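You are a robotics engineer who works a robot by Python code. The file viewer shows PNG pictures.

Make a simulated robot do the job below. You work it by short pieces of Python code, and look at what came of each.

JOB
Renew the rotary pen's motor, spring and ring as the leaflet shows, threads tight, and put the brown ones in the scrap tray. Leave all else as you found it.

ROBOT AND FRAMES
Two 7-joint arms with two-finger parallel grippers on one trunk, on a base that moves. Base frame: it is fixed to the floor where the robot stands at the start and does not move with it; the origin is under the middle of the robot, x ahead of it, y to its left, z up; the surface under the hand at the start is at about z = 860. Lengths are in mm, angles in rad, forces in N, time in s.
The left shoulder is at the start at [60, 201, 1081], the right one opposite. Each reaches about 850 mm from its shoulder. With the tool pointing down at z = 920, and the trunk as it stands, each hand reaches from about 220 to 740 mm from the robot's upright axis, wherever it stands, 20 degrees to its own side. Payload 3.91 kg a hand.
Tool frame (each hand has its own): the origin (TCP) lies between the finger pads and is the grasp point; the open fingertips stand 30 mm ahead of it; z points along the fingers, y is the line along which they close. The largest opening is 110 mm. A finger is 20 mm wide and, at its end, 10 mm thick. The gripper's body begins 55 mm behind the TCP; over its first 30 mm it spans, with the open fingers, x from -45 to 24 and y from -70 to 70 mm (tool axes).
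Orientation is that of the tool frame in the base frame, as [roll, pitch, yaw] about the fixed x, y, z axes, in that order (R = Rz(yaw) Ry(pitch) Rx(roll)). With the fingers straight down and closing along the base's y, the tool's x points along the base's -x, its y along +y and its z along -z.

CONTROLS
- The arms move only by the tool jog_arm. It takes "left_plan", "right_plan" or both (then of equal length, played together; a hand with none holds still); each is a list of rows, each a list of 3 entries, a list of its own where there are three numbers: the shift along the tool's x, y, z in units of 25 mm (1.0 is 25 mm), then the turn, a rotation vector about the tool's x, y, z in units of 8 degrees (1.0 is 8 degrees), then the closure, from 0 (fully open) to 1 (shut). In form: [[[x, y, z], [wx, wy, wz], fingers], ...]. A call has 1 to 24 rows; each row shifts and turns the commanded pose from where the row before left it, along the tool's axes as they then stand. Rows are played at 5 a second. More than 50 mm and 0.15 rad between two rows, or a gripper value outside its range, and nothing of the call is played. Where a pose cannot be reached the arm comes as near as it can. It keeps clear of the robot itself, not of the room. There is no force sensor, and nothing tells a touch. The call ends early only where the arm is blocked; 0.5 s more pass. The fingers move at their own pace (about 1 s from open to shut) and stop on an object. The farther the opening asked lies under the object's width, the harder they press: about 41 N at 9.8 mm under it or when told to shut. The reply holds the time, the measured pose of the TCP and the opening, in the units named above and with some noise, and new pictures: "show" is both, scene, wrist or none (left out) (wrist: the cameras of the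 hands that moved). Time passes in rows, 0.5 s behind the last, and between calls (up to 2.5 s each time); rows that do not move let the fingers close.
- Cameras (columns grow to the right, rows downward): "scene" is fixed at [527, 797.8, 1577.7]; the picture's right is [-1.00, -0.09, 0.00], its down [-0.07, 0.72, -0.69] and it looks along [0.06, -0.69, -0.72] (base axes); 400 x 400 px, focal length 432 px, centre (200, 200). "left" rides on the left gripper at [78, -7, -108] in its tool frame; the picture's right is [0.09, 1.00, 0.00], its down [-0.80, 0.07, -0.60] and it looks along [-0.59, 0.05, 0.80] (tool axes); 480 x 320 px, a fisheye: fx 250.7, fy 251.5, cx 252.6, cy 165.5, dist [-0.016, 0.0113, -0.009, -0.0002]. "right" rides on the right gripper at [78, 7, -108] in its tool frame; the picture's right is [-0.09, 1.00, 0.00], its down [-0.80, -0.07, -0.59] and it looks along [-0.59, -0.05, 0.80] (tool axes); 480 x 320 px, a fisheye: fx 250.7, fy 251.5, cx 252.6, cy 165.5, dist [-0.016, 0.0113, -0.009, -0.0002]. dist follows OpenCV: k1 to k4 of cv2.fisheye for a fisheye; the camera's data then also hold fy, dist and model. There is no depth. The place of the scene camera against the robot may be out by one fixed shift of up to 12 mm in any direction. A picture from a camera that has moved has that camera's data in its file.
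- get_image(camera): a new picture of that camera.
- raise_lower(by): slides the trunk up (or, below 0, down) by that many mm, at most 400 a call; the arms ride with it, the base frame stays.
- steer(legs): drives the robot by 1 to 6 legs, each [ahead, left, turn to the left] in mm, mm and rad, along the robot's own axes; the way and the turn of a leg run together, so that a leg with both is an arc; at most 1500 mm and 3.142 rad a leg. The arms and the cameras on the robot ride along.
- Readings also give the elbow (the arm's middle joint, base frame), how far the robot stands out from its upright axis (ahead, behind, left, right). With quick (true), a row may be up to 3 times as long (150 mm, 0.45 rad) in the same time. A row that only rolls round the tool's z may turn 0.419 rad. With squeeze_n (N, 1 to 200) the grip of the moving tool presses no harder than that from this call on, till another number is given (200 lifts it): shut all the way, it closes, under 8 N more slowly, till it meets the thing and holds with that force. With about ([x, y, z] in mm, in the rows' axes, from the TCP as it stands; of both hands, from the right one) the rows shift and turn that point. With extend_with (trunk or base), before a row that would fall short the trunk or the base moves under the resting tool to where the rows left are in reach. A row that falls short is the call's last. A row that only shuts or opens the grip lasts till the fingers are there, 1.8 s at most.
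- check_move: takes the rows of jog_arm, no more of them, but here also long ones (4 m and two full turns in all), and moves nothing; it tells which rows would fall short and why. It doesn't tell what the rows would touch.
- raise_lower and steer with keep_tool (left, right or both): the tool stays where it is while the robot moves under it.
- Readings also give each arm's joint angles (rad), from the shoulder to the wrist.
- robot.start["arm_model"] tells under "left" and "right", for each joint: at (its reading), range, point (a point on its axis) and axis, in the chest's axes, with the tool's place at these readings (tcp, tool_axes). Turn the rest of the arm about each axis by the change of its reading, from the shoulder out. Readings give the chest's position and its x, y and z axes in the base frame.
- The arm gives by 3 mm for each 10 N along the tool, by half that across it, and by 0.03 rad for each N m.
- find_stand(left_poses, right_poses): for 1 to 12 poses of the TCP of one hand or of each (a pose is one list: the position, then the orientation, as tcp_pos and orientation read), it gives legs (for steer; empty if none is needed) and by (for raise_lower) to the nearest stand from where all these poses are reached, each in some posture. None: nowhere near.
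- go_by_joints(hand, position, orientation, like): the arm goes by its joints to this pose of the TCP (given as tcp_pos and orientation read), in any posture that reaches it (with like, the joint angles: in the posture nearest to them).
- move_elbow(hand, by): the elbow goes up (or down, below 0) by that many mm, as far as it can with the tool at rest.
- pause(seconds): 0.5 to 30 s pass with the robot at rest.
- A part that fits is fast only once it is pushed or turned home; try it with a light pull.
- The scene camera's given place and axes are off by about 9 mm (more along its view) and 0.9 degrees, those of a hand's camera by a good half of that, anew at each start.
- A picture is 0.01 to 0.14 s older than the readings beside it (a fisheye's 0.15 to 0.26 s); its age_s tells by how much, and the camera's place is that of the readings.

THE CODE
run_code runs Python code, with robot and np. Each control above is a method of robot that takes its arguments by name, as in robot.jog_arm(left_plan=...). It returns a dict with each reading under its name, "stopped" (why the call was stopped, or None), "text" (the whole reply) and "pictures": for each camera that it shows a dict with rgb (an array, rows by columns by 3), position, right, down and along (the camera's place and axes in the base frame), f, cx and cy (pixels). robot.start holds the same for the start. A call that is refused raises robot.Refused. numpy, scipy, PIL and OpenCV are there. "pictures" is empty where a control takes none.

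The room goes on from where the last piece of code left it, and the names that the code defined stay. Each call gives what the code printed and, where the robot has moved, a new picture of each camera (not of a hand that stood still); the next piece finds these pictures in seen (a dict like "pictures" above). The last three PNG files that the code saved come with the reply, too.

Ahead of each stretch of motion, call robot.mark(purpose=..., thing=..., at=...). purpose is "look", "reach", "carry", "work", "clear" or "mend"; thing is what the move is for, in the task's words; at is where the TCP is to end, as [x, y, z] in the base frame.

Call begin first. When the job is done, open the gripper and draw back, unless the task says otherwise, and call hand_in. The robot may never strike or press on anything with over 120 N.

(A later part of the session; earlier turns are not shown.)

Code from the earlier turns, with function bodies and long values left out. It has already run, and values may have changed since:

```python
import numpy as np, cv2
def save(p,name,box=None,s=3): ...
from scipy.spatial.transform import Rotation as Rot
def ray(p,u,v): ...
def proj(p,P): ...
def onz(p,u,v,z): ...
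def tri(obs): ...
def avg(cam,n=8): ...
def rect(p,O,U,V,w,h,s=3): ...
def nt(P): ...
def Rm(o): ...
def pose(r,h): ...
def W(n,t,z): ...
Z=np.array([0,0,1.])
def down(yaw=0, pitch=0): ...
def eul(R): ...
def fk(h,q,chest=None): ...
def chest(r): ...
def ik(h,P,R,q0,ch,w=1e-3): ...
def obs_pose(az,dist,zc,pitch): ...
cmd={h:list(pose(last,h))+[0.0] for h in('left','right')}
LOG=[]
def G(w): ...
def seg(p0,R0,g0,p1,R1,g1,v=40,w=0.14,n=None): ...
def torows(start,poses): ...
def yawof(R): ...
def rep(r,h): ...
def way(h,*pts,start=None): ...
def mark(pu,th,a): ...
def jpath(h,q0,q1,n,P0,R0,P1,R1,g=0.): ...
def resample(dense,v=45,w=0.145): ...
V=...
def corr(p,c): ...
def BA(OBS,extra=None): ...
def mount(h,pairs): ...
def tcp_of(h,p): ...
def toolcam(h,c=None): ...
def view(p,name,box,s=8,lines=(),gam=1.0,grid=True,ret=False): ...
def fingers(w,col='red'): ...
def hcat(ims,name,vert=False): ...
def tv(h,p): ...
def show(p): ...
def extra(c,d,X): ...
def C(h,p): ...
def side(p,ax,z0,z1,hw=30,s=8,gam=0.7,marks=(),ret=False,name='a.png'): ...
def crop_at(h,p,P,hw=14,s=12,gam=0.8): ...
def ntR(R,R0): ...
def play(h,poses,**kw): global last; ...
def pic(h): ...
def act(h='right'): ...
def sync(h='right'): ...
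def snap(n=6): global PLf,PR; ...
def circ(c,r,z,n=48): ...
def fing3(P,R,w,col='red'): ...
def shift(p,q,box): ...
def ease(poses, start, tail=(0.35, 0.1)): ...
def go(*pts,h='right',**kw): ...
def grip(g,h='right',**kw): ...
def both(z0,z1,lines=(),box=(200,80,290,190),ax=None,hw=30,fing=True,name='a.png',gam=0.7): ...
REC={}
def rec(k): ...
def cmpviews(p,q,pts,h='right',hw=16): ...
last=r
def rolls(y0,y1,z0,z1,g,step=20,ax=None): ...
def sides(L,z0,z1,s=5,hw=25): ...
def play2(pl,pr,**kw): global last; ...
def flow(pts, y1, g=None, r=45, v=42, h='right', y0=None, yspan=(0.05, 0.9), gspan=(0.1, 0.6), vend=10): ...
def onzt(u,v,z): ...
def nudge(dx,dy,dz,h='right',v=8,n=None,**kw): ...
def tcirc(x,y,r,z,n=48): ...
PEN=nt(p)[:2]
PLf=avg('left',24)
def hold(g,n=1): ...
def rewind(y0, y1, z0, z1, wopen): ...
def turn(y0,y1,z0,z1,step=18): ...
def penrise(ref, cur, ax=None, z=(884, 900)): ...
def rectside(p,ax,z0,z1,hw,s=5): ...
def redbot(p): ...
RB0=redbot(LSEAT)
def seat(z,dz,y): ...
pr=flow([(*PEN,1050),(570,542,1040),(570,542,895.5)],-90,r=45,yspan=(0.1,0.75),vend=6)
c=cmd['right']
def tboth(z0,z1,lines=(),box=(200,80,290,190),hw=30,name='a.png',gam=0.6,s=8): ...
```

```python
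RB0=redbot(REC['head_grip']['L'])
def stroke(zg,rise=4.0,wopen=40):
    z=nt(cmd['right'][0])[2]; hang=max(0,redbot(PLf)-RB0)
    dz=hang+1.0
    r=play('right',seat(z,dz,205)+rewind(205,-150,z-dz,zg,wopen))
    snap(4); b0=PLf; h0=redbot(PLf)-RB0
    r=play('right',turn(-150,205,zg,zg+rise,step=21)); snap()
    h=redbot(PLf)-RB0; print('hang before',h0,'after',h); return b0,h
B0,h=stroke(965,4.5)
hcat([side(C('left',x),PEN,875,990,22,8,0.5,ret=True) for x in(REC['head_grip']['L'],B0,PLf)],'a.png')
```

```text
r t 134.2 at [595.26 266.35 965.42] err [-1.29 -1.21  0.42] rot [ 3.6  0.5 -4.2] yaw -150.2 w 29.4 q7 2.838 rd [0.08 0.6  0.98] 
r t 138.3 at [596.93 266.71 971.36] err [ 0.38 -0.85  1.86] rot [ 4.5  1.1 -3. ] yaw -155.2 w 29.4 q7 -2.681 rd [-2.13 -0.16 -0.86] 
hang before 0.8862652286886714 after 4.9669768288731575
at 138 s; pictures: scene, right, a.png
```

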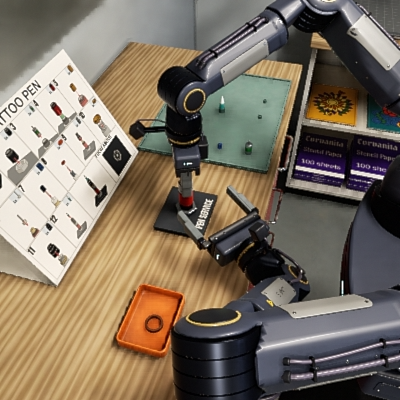

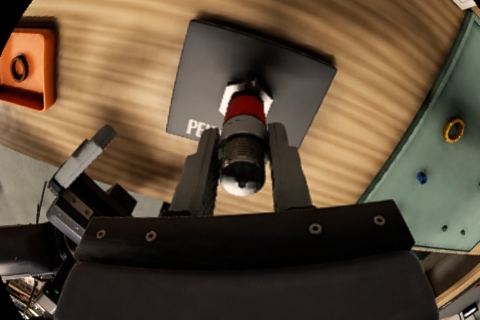

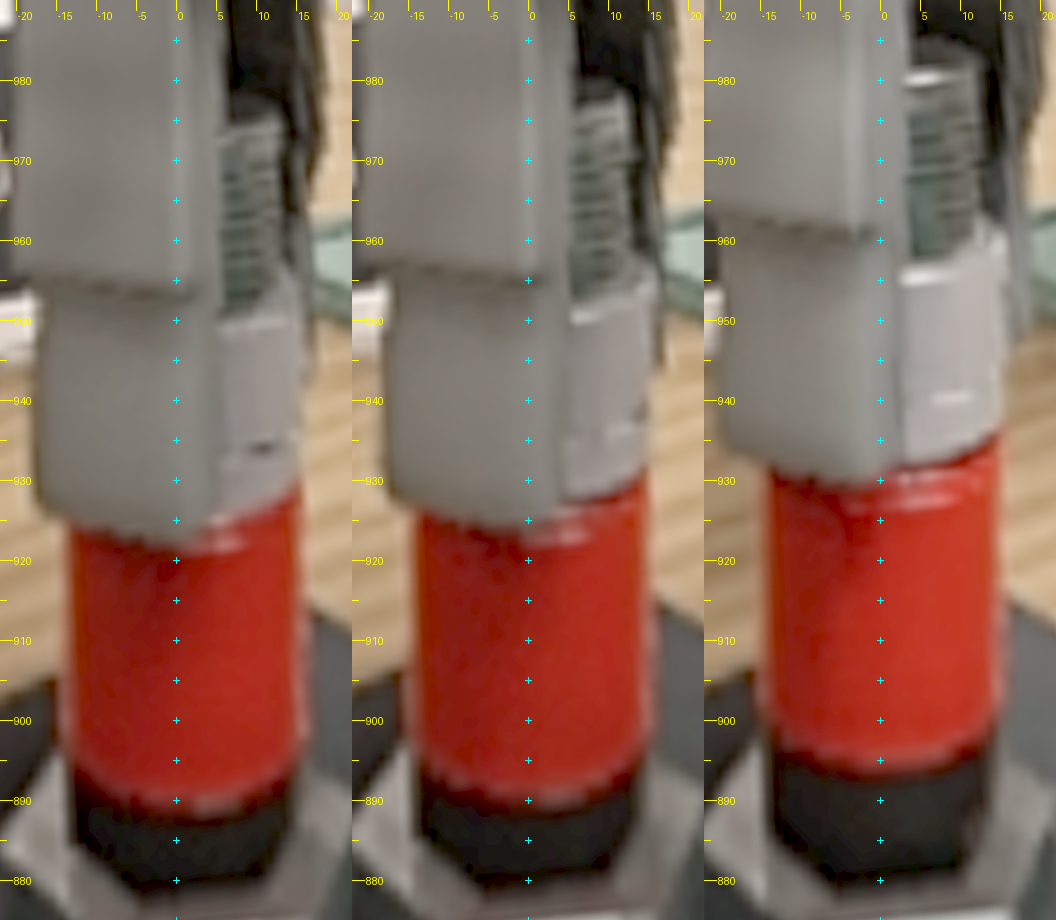

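```python
PLf=avg('left',30)
L3=(REC['head_grip']['L'],B0,PLf)
hcat([side(C('left',x),PEN,872,910,20,14,0.4,ret=True) for x in L3],'a.png')
hcat([side(C('left',x),PEN,915,965,20,14,0.7,ret=True) for x in L3],'b.png')
for x in L3: show(x)
print([shift(L3[0],x,(180,165,300,215))[0] for x in L3],[shift(L3[0],x,(40,20,150,120))[0] for x in L3])
```

```text
[ 495.2  322.9 1020.3] [ 0.5363 -0.6747 -0.5072] [-0.7442 -0.6615  0.0932]
[ 494.8  323.6 1021.3] [ 0.5391 -0.6733 -0.506 ] [-0.7429 -0.6632  0.0911]
[ 494.9  323.3 1021.3] [ 0.5391 -0.6731 -0.5062] [-0.7429 -0.6632  0.0909]
[array([-0., -0.], dtype=float32), array([0.09, 0.01], dtype=float32), array([-0.2 ,  0.09], dtype=float32)] [array([-0., -0.], dtype=float32), array([0.05, 0.02], dtype=float32), array([-0.19,  0.05], dtype=float32)]
at 138 s; pictures: a.png, b.png
```

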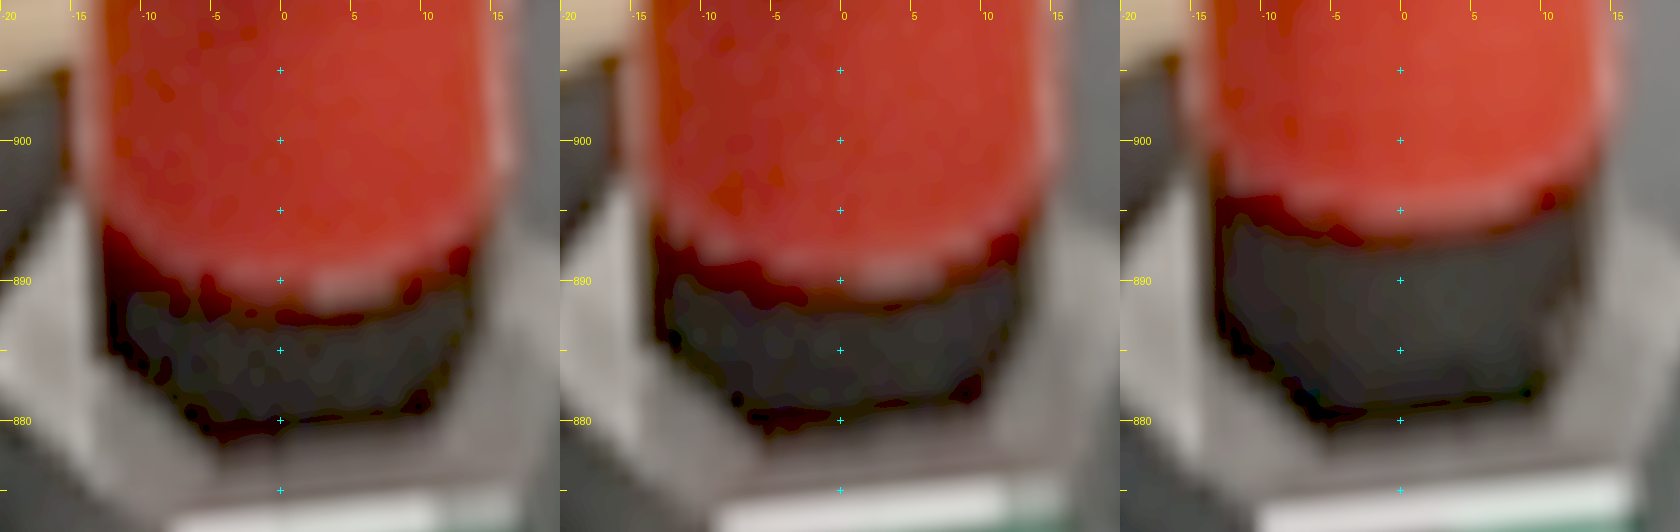

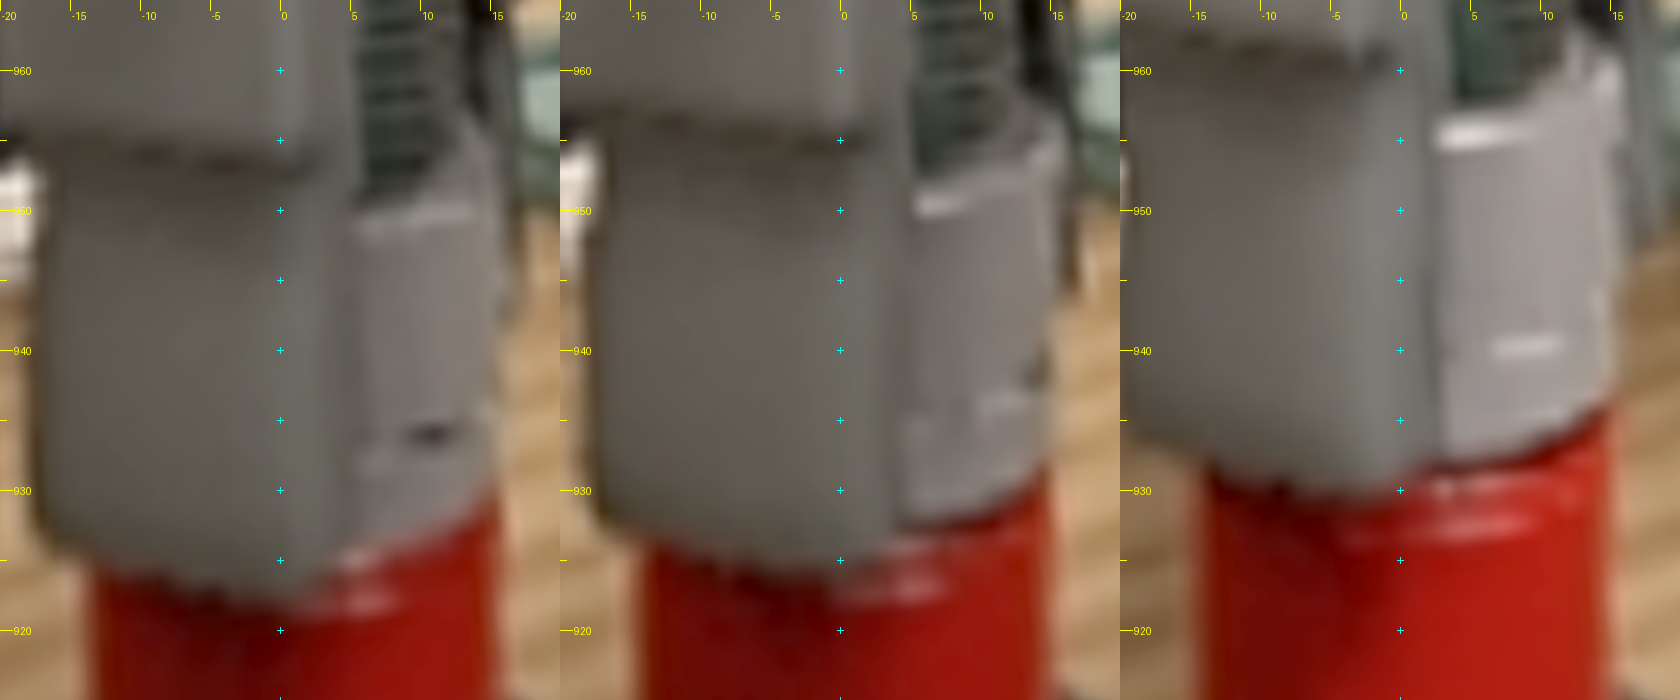

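```python
def meanpose(ps):
    q=dict(ps[0]); q['position']=np.mean([p['position'] for p in ps],0)
    R=Rot.from_matrix(np.array([np.stack([p['right'],p['down'],p['along']],1) for p in ps])).mean().as_matrix(); q['right'],q['down'],q['along']=R.T; return q
LREF=meanpose([REC['head_grip']['L'],PLf,REC['ring_grip']['L'],V['LJ'][1]]); LREF['rgb']=REC['head_grip']['L']['rgb']
def pin(p):
    s=np.mean([shift(LREF,p,b)[0] for b in[(262,188,312,212),(168,172,222,204)]],0)
    q=dict(LREF); q['rgb']=p['rgb']; q['cx']=LREF['cx']+s[0]; q['cy']=LREF['cy']+s[1]; q['s']=s; return q
def snap(n=6):
    global PR,PLf
    PR=avg('right',n); PLf=avg('left',n)
    if np.linalg.norm(PLf['position']-LREF['position'])<4:
        try: PLf=pin(PLf)
        except Exception: print('pin failed')
    return PR,PLf
RB0=redbot(pin(REC['head_grip']['L'])); PLf=pin(PLf); print(redbot(pin(B0))-RB0,redbot(PLf)-RB0,PLf['s'])
B0,h=stroke(966,3.5)
hcat([side(C('left',x),PEN,875,990,22,8,0.5,ret=True) for x in(pin(REC['head_grip']['L']),B0,PLf)],'a.png')
```

```text
0.16703699976199005 4.207452830672196 [-0.29  0.09]
r t 143.6 at [596.75 266.78 968.47] err [ 0.2  -0.79  2.47] rot [ 4.7  1.7 -2. ] yaw -150.1 w 29.3 q7 2.848 rd [-0.26 -0.03 -0.07] 
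r t 147.7 at [596.62 265.98 970.03] err [ 0.07 -1.58  0.53] rot [10.1 -0.1  0.1] yaw -155.0 w 29.3 q7 -2.681 rd [-1.08  1.    0.07] 
hang before 0.2506833046674046 after 1.563913559913658
at 148 s; pictures: scene, a.png
```

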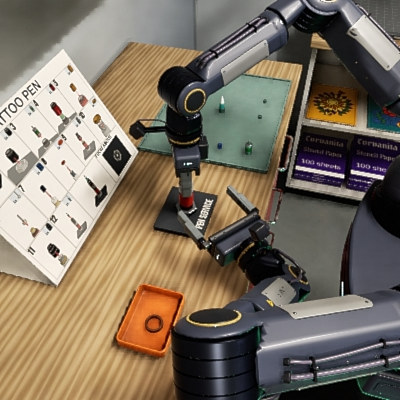

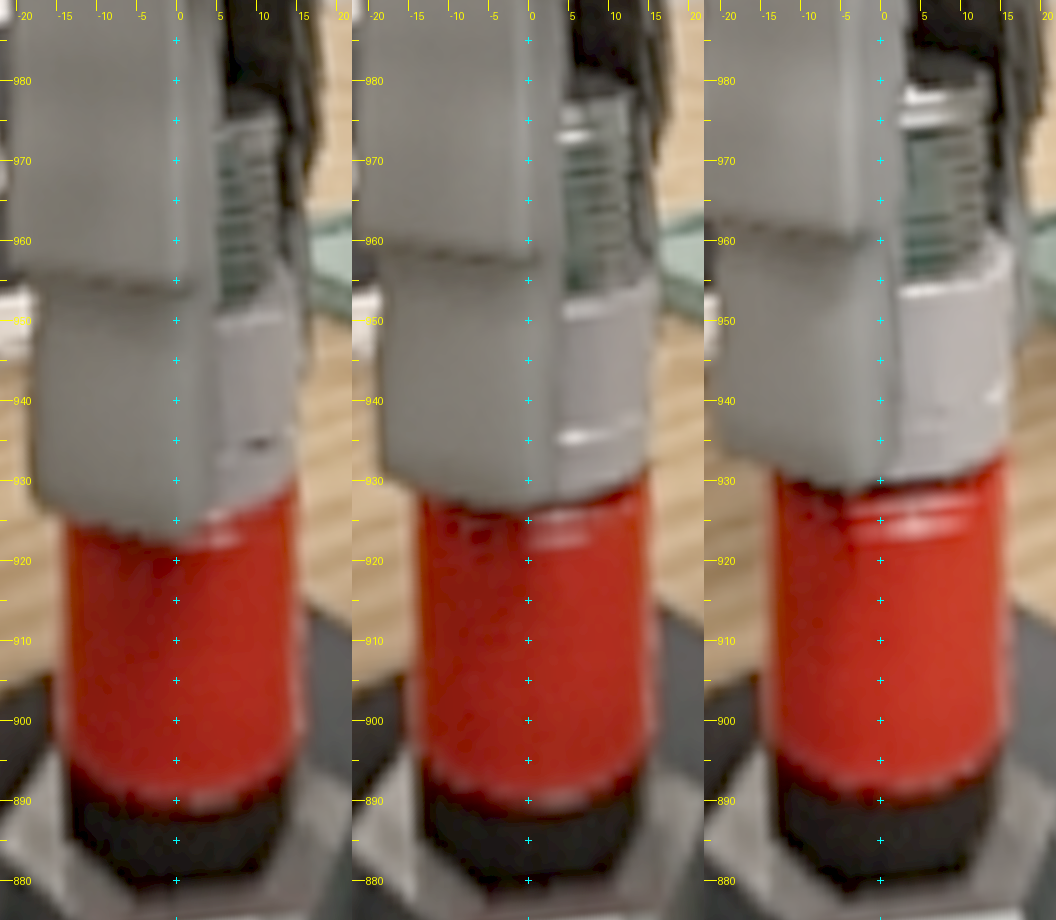

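```python
B0,h=stroke(967,4.0)
hcat([side(C('left',x),PEN,875,990,22,8,0.5,ret=True) for x in(pin(REC['head_grip']['L']),B0,PLf)],'a.png')
```

```text
r t 152.9 at [597.63 266.95 968.55] err [ 1.08 -0.61  1.55] rot [ 1.5 -0.1 -8.5] yaw -150.5 w 28.9 q7 2.852 rd [-1.95  0.36 -0.35] 
r t 157.1 at [596.58 266.92 972.48] err [ 0.04 -0.65  1.48] rot [ 5.7  0.3 -3.7] yaw -155.2 w 28.9 q7 -2.679 rd [-0.02 -1.79 -0.98] 
hang before 0.3587864279746782 after 0.30147124044594875
at 157 s; pictures: scene, a.png
```

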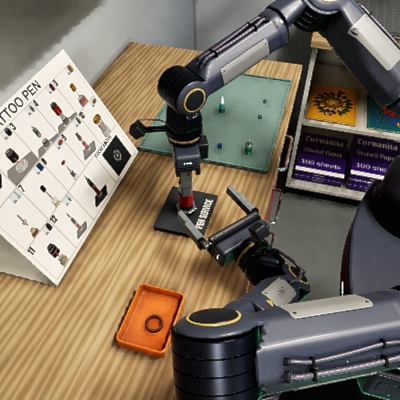

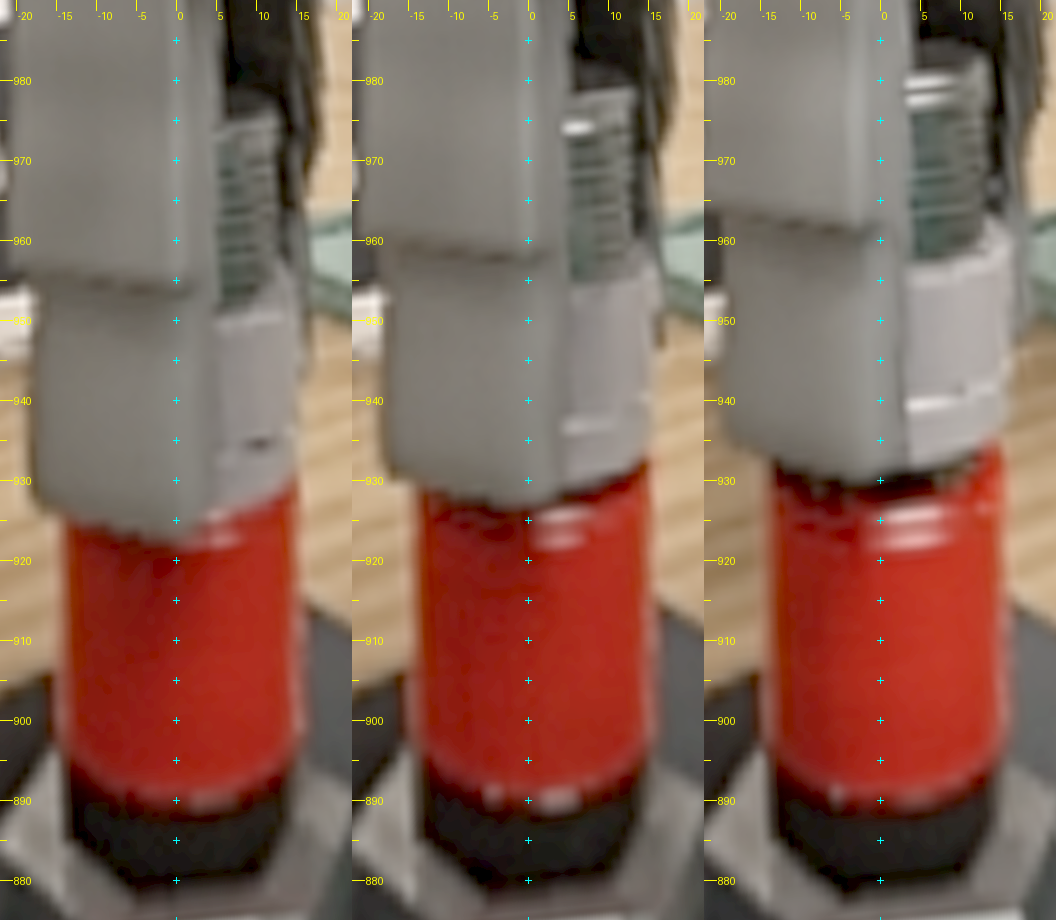

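```python
rec('head_free')
mark('carry','silver head',(*PEN,1030))
r=go(dict(d=(0,0,12),v=4)); rec('head_mid'); print(redbot(PLf)-RB0)
if redbot(PLf)-RB0<1:
    r=go(dict(d=(0,0,47),v=8)); rec('head_out')
hcat([side(C('left',x),PEN,905,1030,25,8,0.6,ret=True) for x in(REC['head_mid']['L'],PLf)]+[view(PR,'',(200,70,290,200),7,gam=.6,ret=True)],'a.png')
```

```text
r t 158.1 at [596.32 267.72 984.58] err [-0.23  0.16  1.58] rot [ 3.  -1.9 -4.5] yaw -155.3 w 28.9 q7 -2.684 rd [ 0.74 -0.78  0.12] 
0.46604491174218765
r t 159.8 at [ 595.24  266.73 1032.04] err [-1.3  -0.83  2.04] rot [ 2.3  0.1 -5.1] yaw -155.3 w 28.9 q7 -2.717 rd [ 0.21 -1.08 -1.14]
at 160 s; pictures: scene, right, a.png
```

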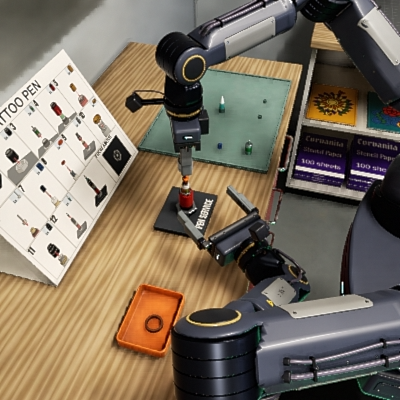

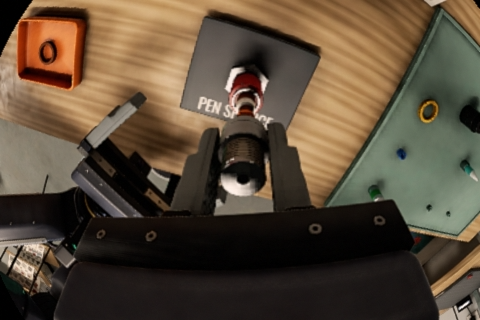

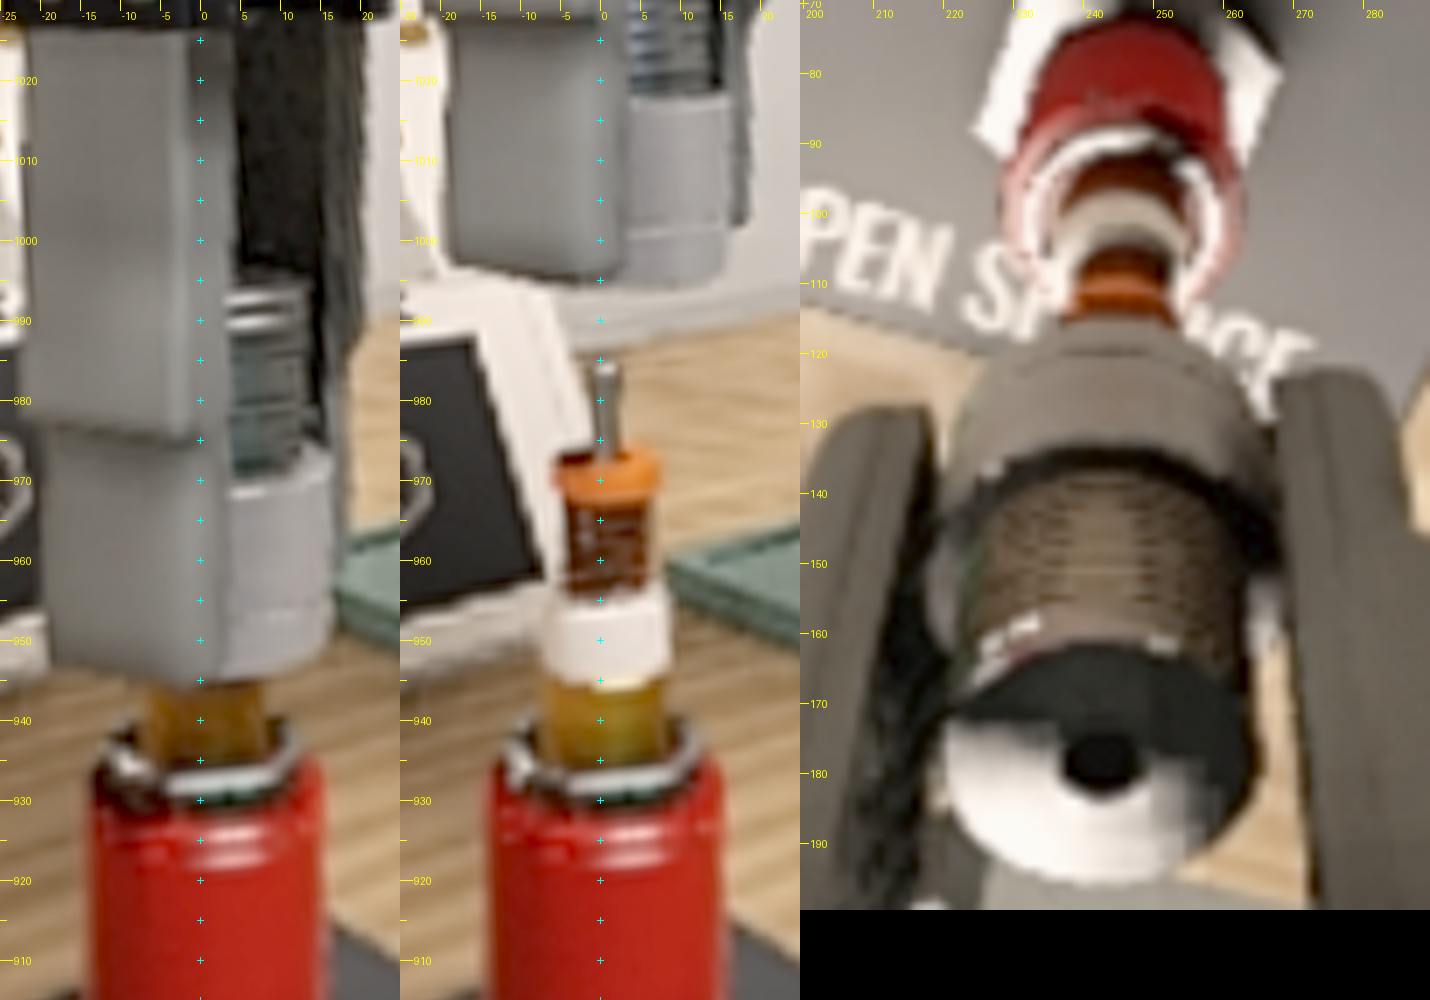

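```python
mark('carry','silver head',(600,-55,901))
r=play('right',flow([(*PEN,1042),(598,215,1042),(600,-55,985),(600,-55,901.2)],110,r=60,vend=5))
rec('head_park')
LSTACK=PLf
hcat([side(C('left',PLf),(600,-55),850,930,30,9,0.8,ret=True),view(PR,'',(200,90,290,200),7,gam=.6,ret=True)],'a.png')
side(C('left',avg('left',24) and pin(avg('left',24))),PEN,920,992,20,14,0.7,name='b.png')
```

```text
r t 163.5 at [598.01 -55.78 901.19] err [-1.97 -0.78 -0.01] rot [ 4.6 -3.1 -3.3] yaw 109.8 w 28.9 q7 -1.817 rd [-0.44 -0.34  0.11]
at 164 s; pictures: scene, right, a.png, b.png
```

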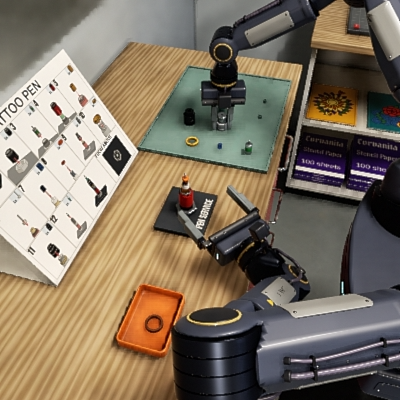

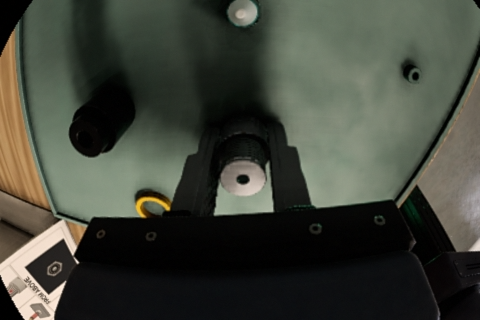

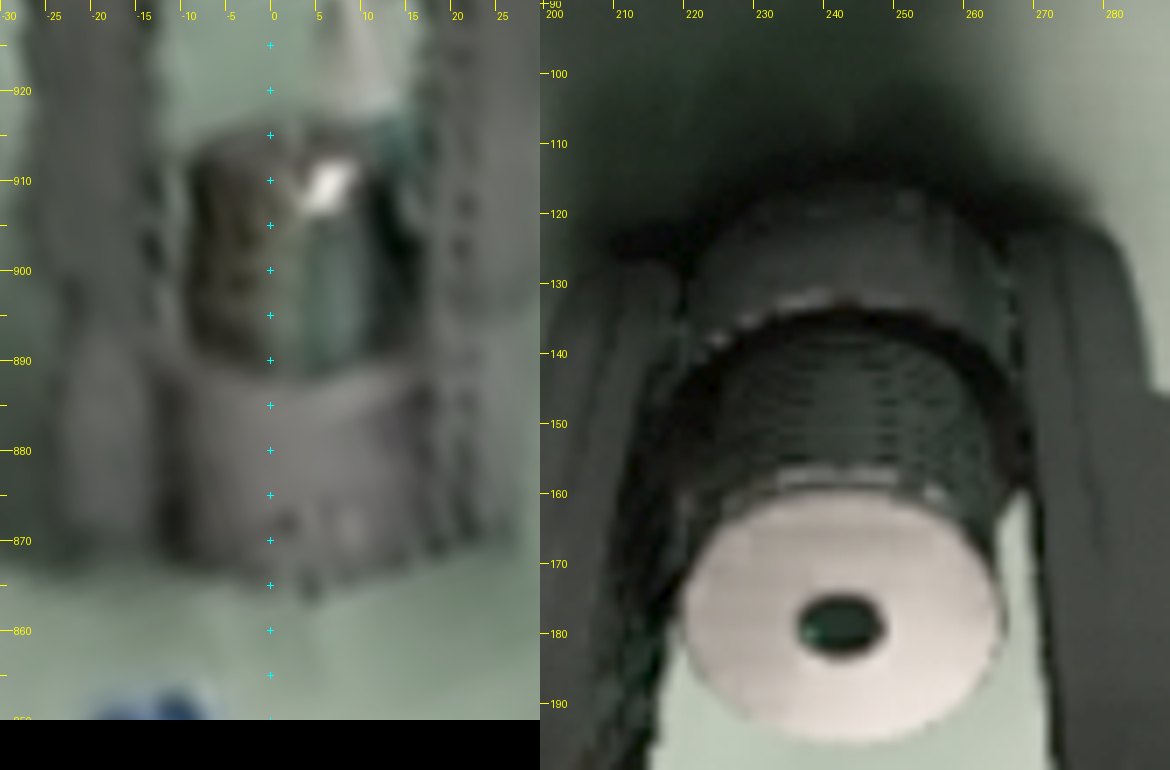

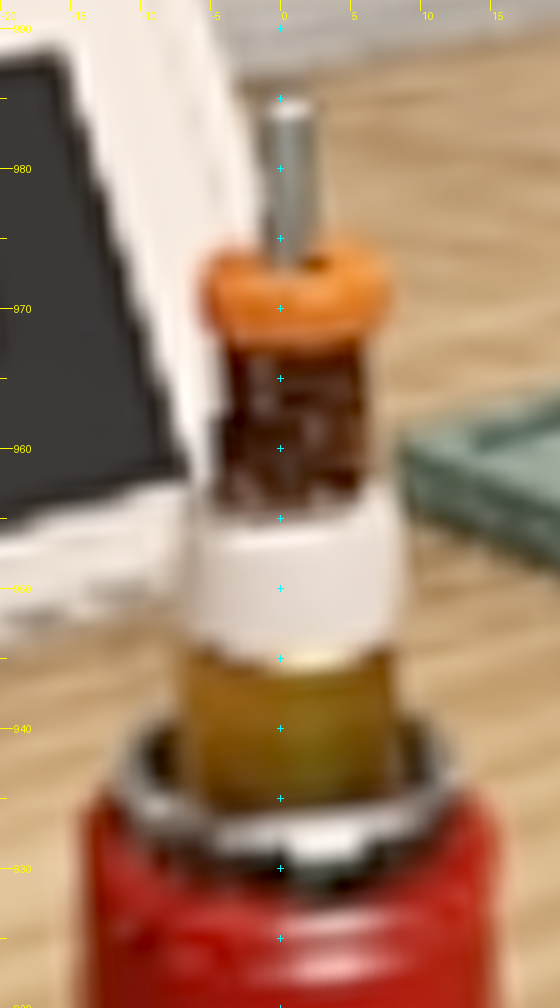

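```python
mark('clear','silver head',(600,-55,960))
c=cmd['right']; r=play('right',[(c[0]-0.8*Z,c[1],1.0),(c[0]-0.8*Z,c[1],1.0),(c[0]-0.8*Z,c[1],G(45))]); rec('head_rel')
mark('reach','orange washer',(596.3,267,998.5))
r=play('right',flow([(600,-55,1010),(596.3,267,1065),(596.3,267,998.5)],10,g=G(26),r=50,yspan=(0.15,0.88),gspan=(0.35,0),vend=7))
snap(); V['RQ']=('right',PR)
def fz(): 
    P,R=cmd['right'][:2]; return P,R
P,R=cmd['right'][:2]
a=view(tv('right',PR),'',(210,105,275,175),12,[(tcirc(0,0,6.75,999.8-973.5),'yellow'),(tcirc(0,0,1.7,999.8-985),'yellow')],0.7,ret=True)
b=side(C('left',PLf),PEN,940,1000,28,14,0.7,marks=fing3(P+1.3*Z,R,last['right_grip_width']),ret=True); hcat([a,b],'a.png')
```

```text
r t 164.4 at [597.36 -57.57 900.23] err [-2.63 -2.57 -0.17] rot [ 4.7 -1.1 -2.8] yaw 109.8 w 44.8 q7 -1.817 rd [0.03 1.32 0.17] 
r t 169.0 at [596.13 265.48 999.54] err [-0.15 -1.51  1.04] rot [ 1.5 -3.  -5.9] yaw 9.7 w 26.1 q7 0.476 rd [-0.15  1.28 -0.74]
at 169 s; pictures: scene, right, a.png
```

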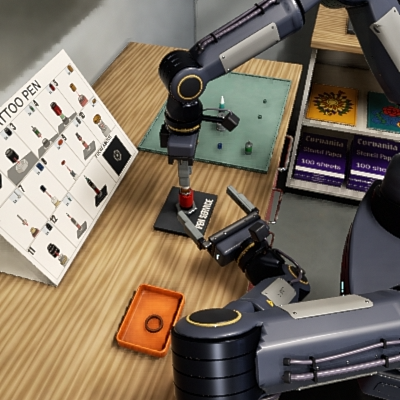

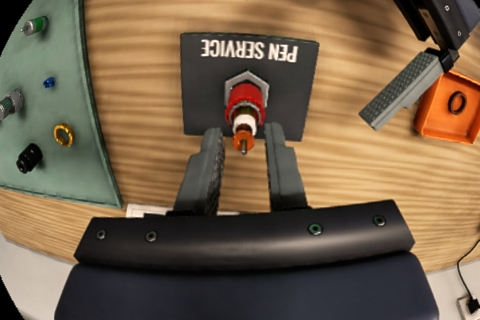

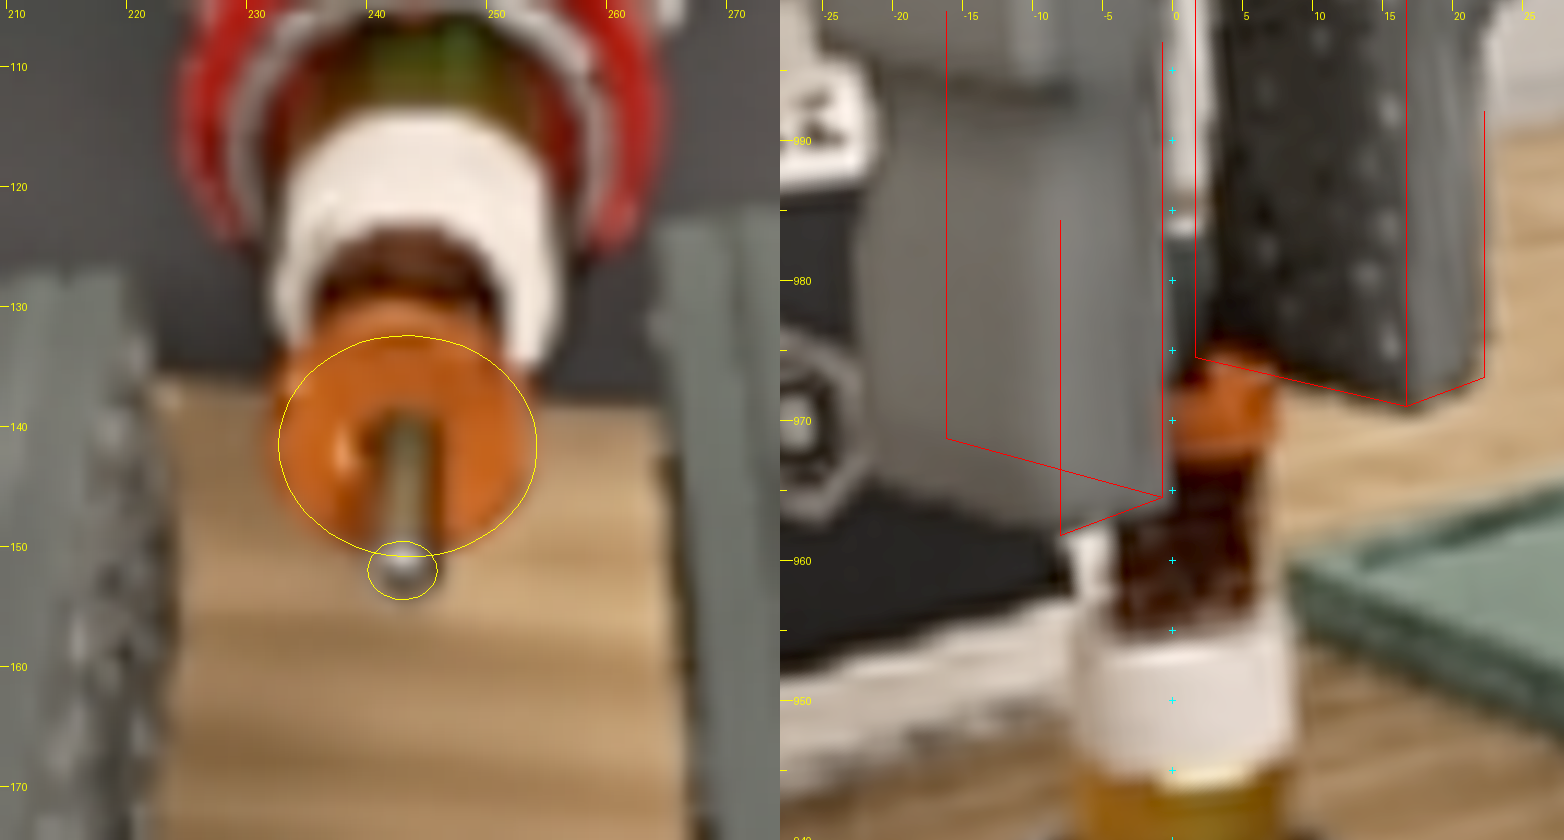

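```python
mark('work','orange washer',(596.3,267,1020))
r=grip(1.0,squeeze_n=10); rec('wash_grip')
r=go(dict(d=(0,0,5),n=2)); rec('wash_mid')
hcat([side(C('left',x),PEN,935,1000,16,13,0.7,ret=True) for x in(REC['wash_grip']['L'],PLf)]+[view(x,'',(222,105,266,175),11,gam=.7,ret=True) for x in(REC['wash_grip']['R'],PR)],'a.png')
```

```text
r t 170.4 at [ 595.92  265.65 1000.6 ] err [-0.36 -1.34  2.1 ] rot [ 1.2  1.4 -6.4] yaw 9.6 w 13.3 q7 0.475 rd [-0.06  0.58 -1.7 ] 
r t 171.4 at [ 595.32  266.49 1004.33] err [-0.96 -0.5   0.83] rot [ 0.   0.9 -5.5] yaw 9.7 w 13.3 q7 0.473 rd [-0.71 -1.19 -0.23]
at 171 s; pictures: scene, right, a.png
```

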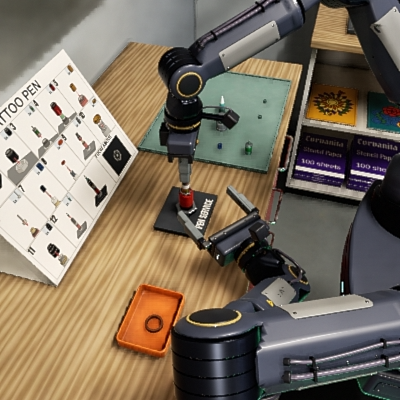

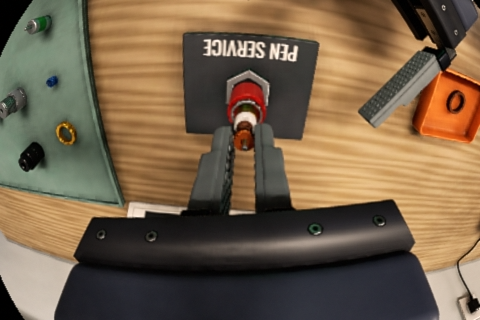

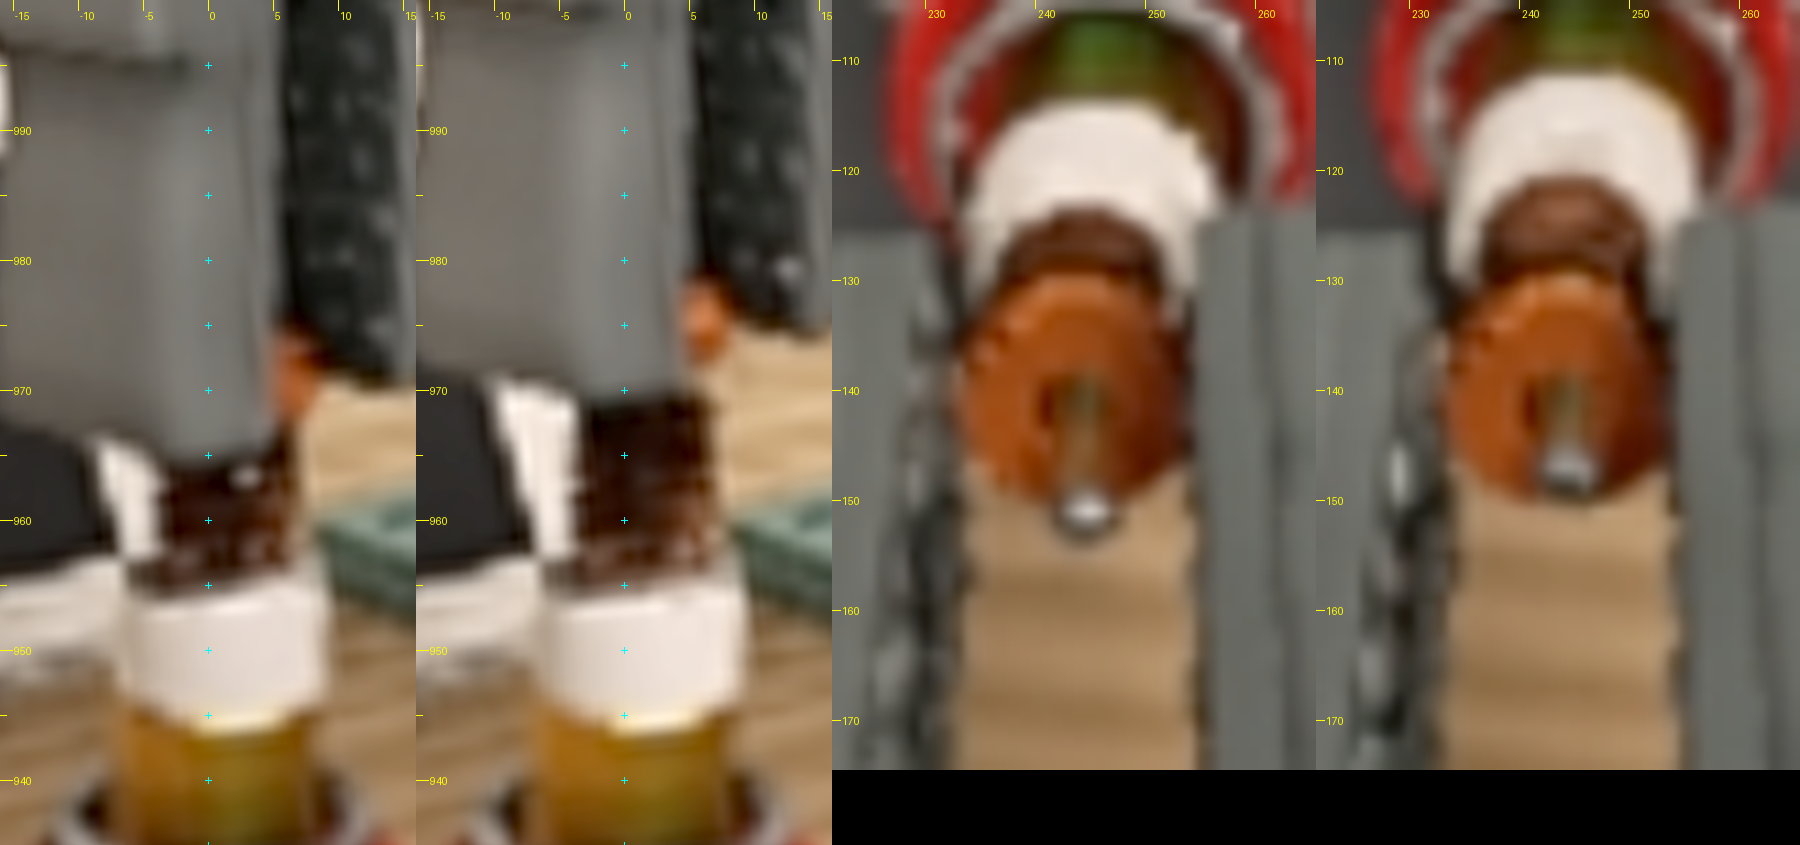

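```python
r=go(dict(d=(0,0,14),v=5)); rec('wash_out')
mark('carry','orange washer',(555,-100,896))
r=play('right',flow([(596.3,267,1035),(590,200,1035),(555,-100,975),(555,-100,896.2)],10,r=55,vend=5))
rec('wash_park')
hcat([side(C('left',REC['wash_out']['L']),PEN,935,1000,16,12,0.7,ret=True),view(REC['wash_out']['R'],'',(222,105,266,175),11,gam=.7,ret=True),view(PR,'',(212,105,276,175),11,gam=.7,ret=True),side(C('left',PLf),(555,-100),850,900,20,12,0.8,ret=True)],'a.png')
```

```text
r t 172.7 at [ 596.21  266.95 1018.81] err [-0.07 -0.05  1.31] rot [-1.3  1.  -6.3] yaw 9.6 w 13.3 q7 0.468 rd [-0.03 -1.37  0.59] 
r t 175.9 at [ 551.44 -100.45  900.11] err [-3.54 -0.45  3.91] rot [-0.4 -1.4 -5.1] yaw 9.7 w 12.6 q7 -0.321 rd [ 1.59 -0.03 -0.81]
at 176 s; pictures: scene, right
```

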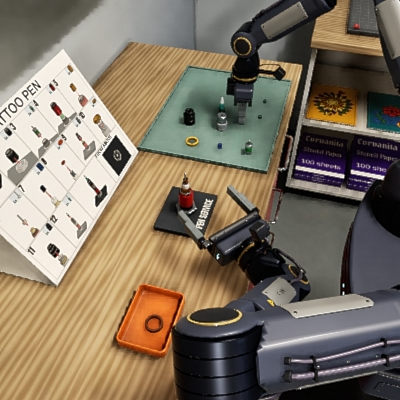

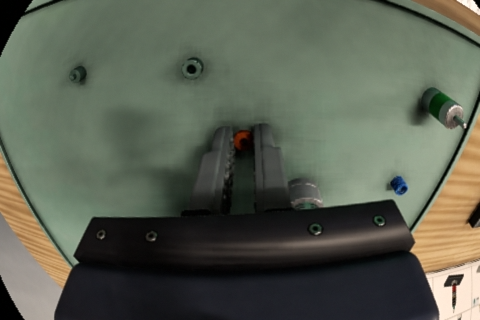

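View /workdir/runs/start0/a.png

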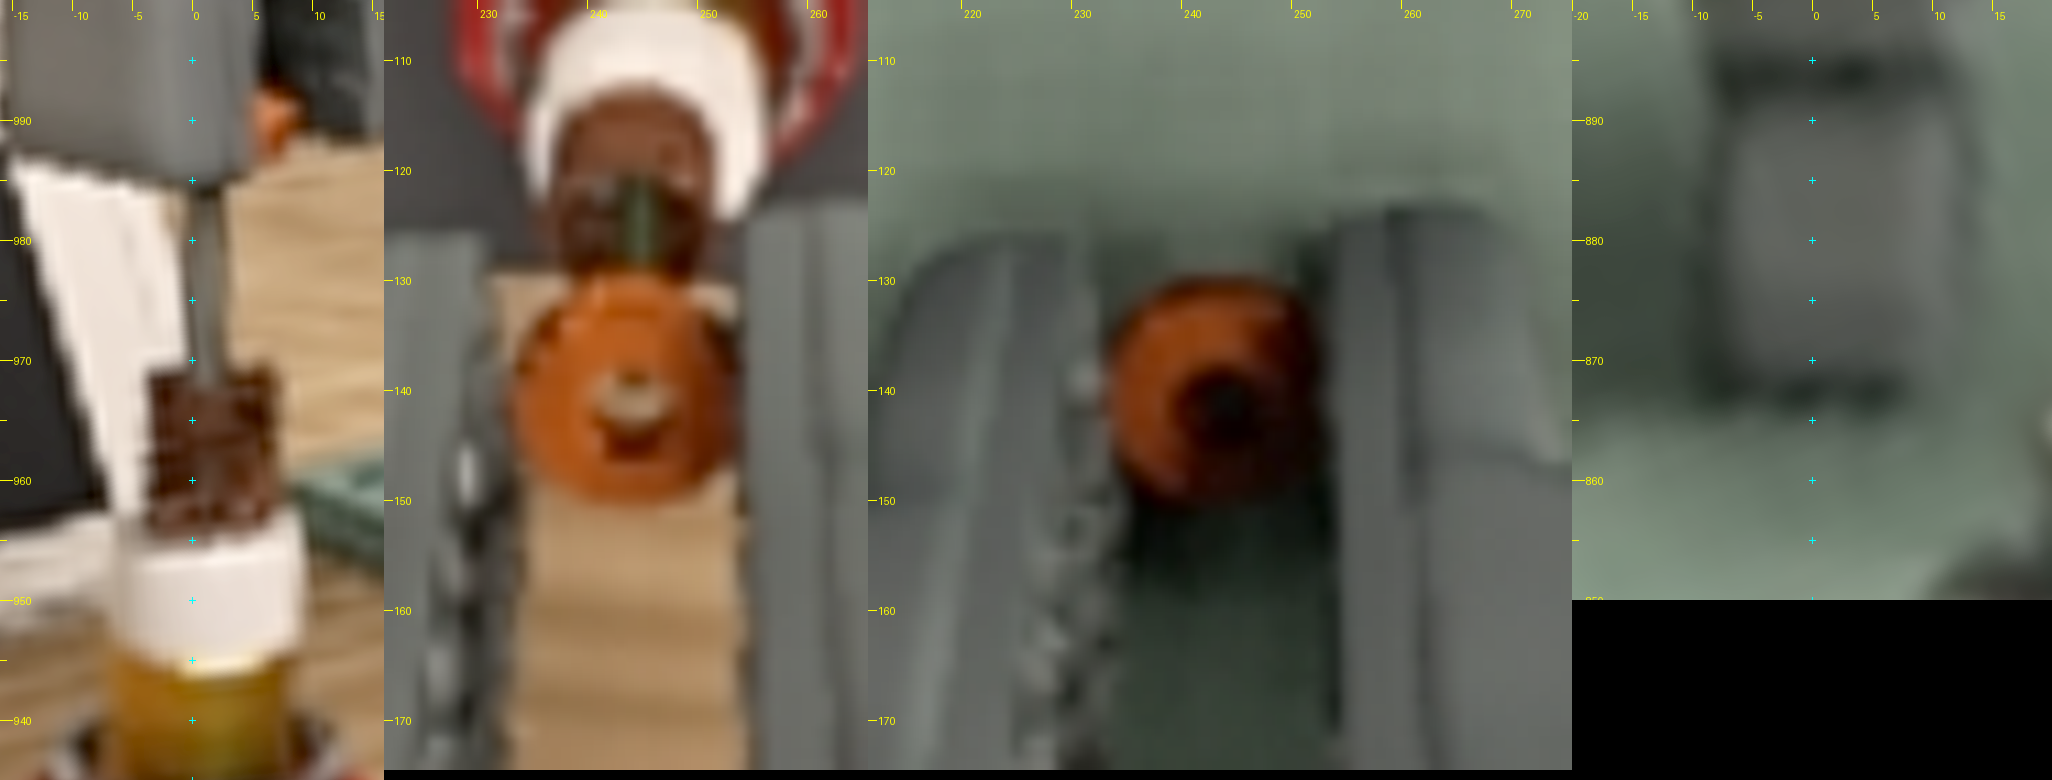

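```python
def fkp(r,h='right'):
    P,R,_=fk(h,r[h+'_joint angles'],chest(r)); return nt(P)
for h,c,x in LOG[-14:]: print(x['time'],nt(c[0]),'fk-cmd',fkp(x)-nt(c[0]),'rd',nt(pose(x,'right')[0]-c[0]),np.array(x['chest position']))
A1=PR
r=play('right',hold(1.0)); snap(); print(fkp(r)-nt(cmd['right'][0]))
for b in[(180,55,205,82),(65,60,92,88),(385,172,412,198)]: print(shift(A1,PR,b))
```

```text
138.3 [596.55 267.56 969.5 ] fk-cmd [-3.12 -1.12  2.34] rd [-1.75 -1.01  1.  ] [ 126.   301.2 1081.1]
143.6 [596.55 267.56 966.  ] fk-cmd [-2.14 -0.67  3.6 ] rd [-0.06 -0.82  2.4 ] [ 125.8  301.6 1081. ]
147.7 [596.55 267.56 969.5 ] fk-cmd [-2.09 -0.57  2.61] rd [-1.01 -0.58  0.6 ] [ 127.   301.5 1080.4]
152.9 [596.55 267.56 967.  ] fk-cmd [-2.19 -1.54  2.64] rd [-0.87 -0.25  1.2 ] [ 126.2  301.4 1081.4]
157.1 [596.55 267.56 971.  ] fk-cmd [-2.87 -1.28  2.08] rd [ 0.01 -2.43  0.5 ] [ 126.3  300.9 1081.1]
158.1 [596.55 267.56 983.  ] fk-cmd [-2.6  -1.54  2.64] rd [ 0.52 -0.62  1.7 ] [ 126.3  300.9 1081.1]
159.8 [ 596.55  267.56 1030.  ] fk-cmd [-3.61 -1.12  2.69] rd [-1.09 -1.91  0.9 ] [ 126.2  300.9 1081.1]
163.5 [599.98 -55.   901.2 ] fk-cmd [-3.07 -1.61 -0.75] rd [-2.41 -1.12  0.1 ] [ 127.   299.7 1079.2]
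164.4 [599.98 -55.   900.4 ] fk-cmd [-3.16 -1.38 -0.51] rd [-2.59 -1.25 -0.  ] [ 127.   299.7 1079.1]
169.0 [596.28 266.99 998.5 ] fk-cmd [-0.96 -0.58  2.3 ] rd [-0.3  -0.23  0.3 ] [ 128.5  301.7 1082. ]
170.4 [596.28 266.99 998.5 ] fk-cmd [-0.97 -0.61  2.55] rd [-0.41 -0.76  0.4 ] [ 128.4  301.7 1082.1]
171.4 [ 596.28  266.99 1003.5 ] fk-cmd [-0.92  0.21  2.82] rd [-1.68 -1.69  0.6 ] [ 128.5  301.7 1082. ]
172.7 [ 596.28  266.99 1017.5 ] fk-cmd [-1.59 -0.18  1.93] rd [-0.1  -1.42  1.9 ] [ 128.5  301.7 1082. ]
175.9 [ 554.98 -100.    896.2 ] fk-cmd [-3.39 -1.31  3.42] rd [-1.95 -0.48  3.1 ] [ 126.   299.9 1080.5]
r t 176.2 at [ 551.42 -100.47  899.99] err [-3.57 -0.48  3.79] rot [-0.6 -1.2 -5.1] yaw 9.7 w 12.6 q7 -0.321 rd [ 1.61 -0.01 -0.79] 
[-3.85 -2.15  3.11]
(array([-0.07,  0.04], dtype=float32), 0.987308728337339)
(array([-0.02,  0.02], dtype=float32), 0.9971778439658354)
(array([0.11, 0.28], dtype=float32), 0.9692832305735846)
at 176 s; pictures: scene
```

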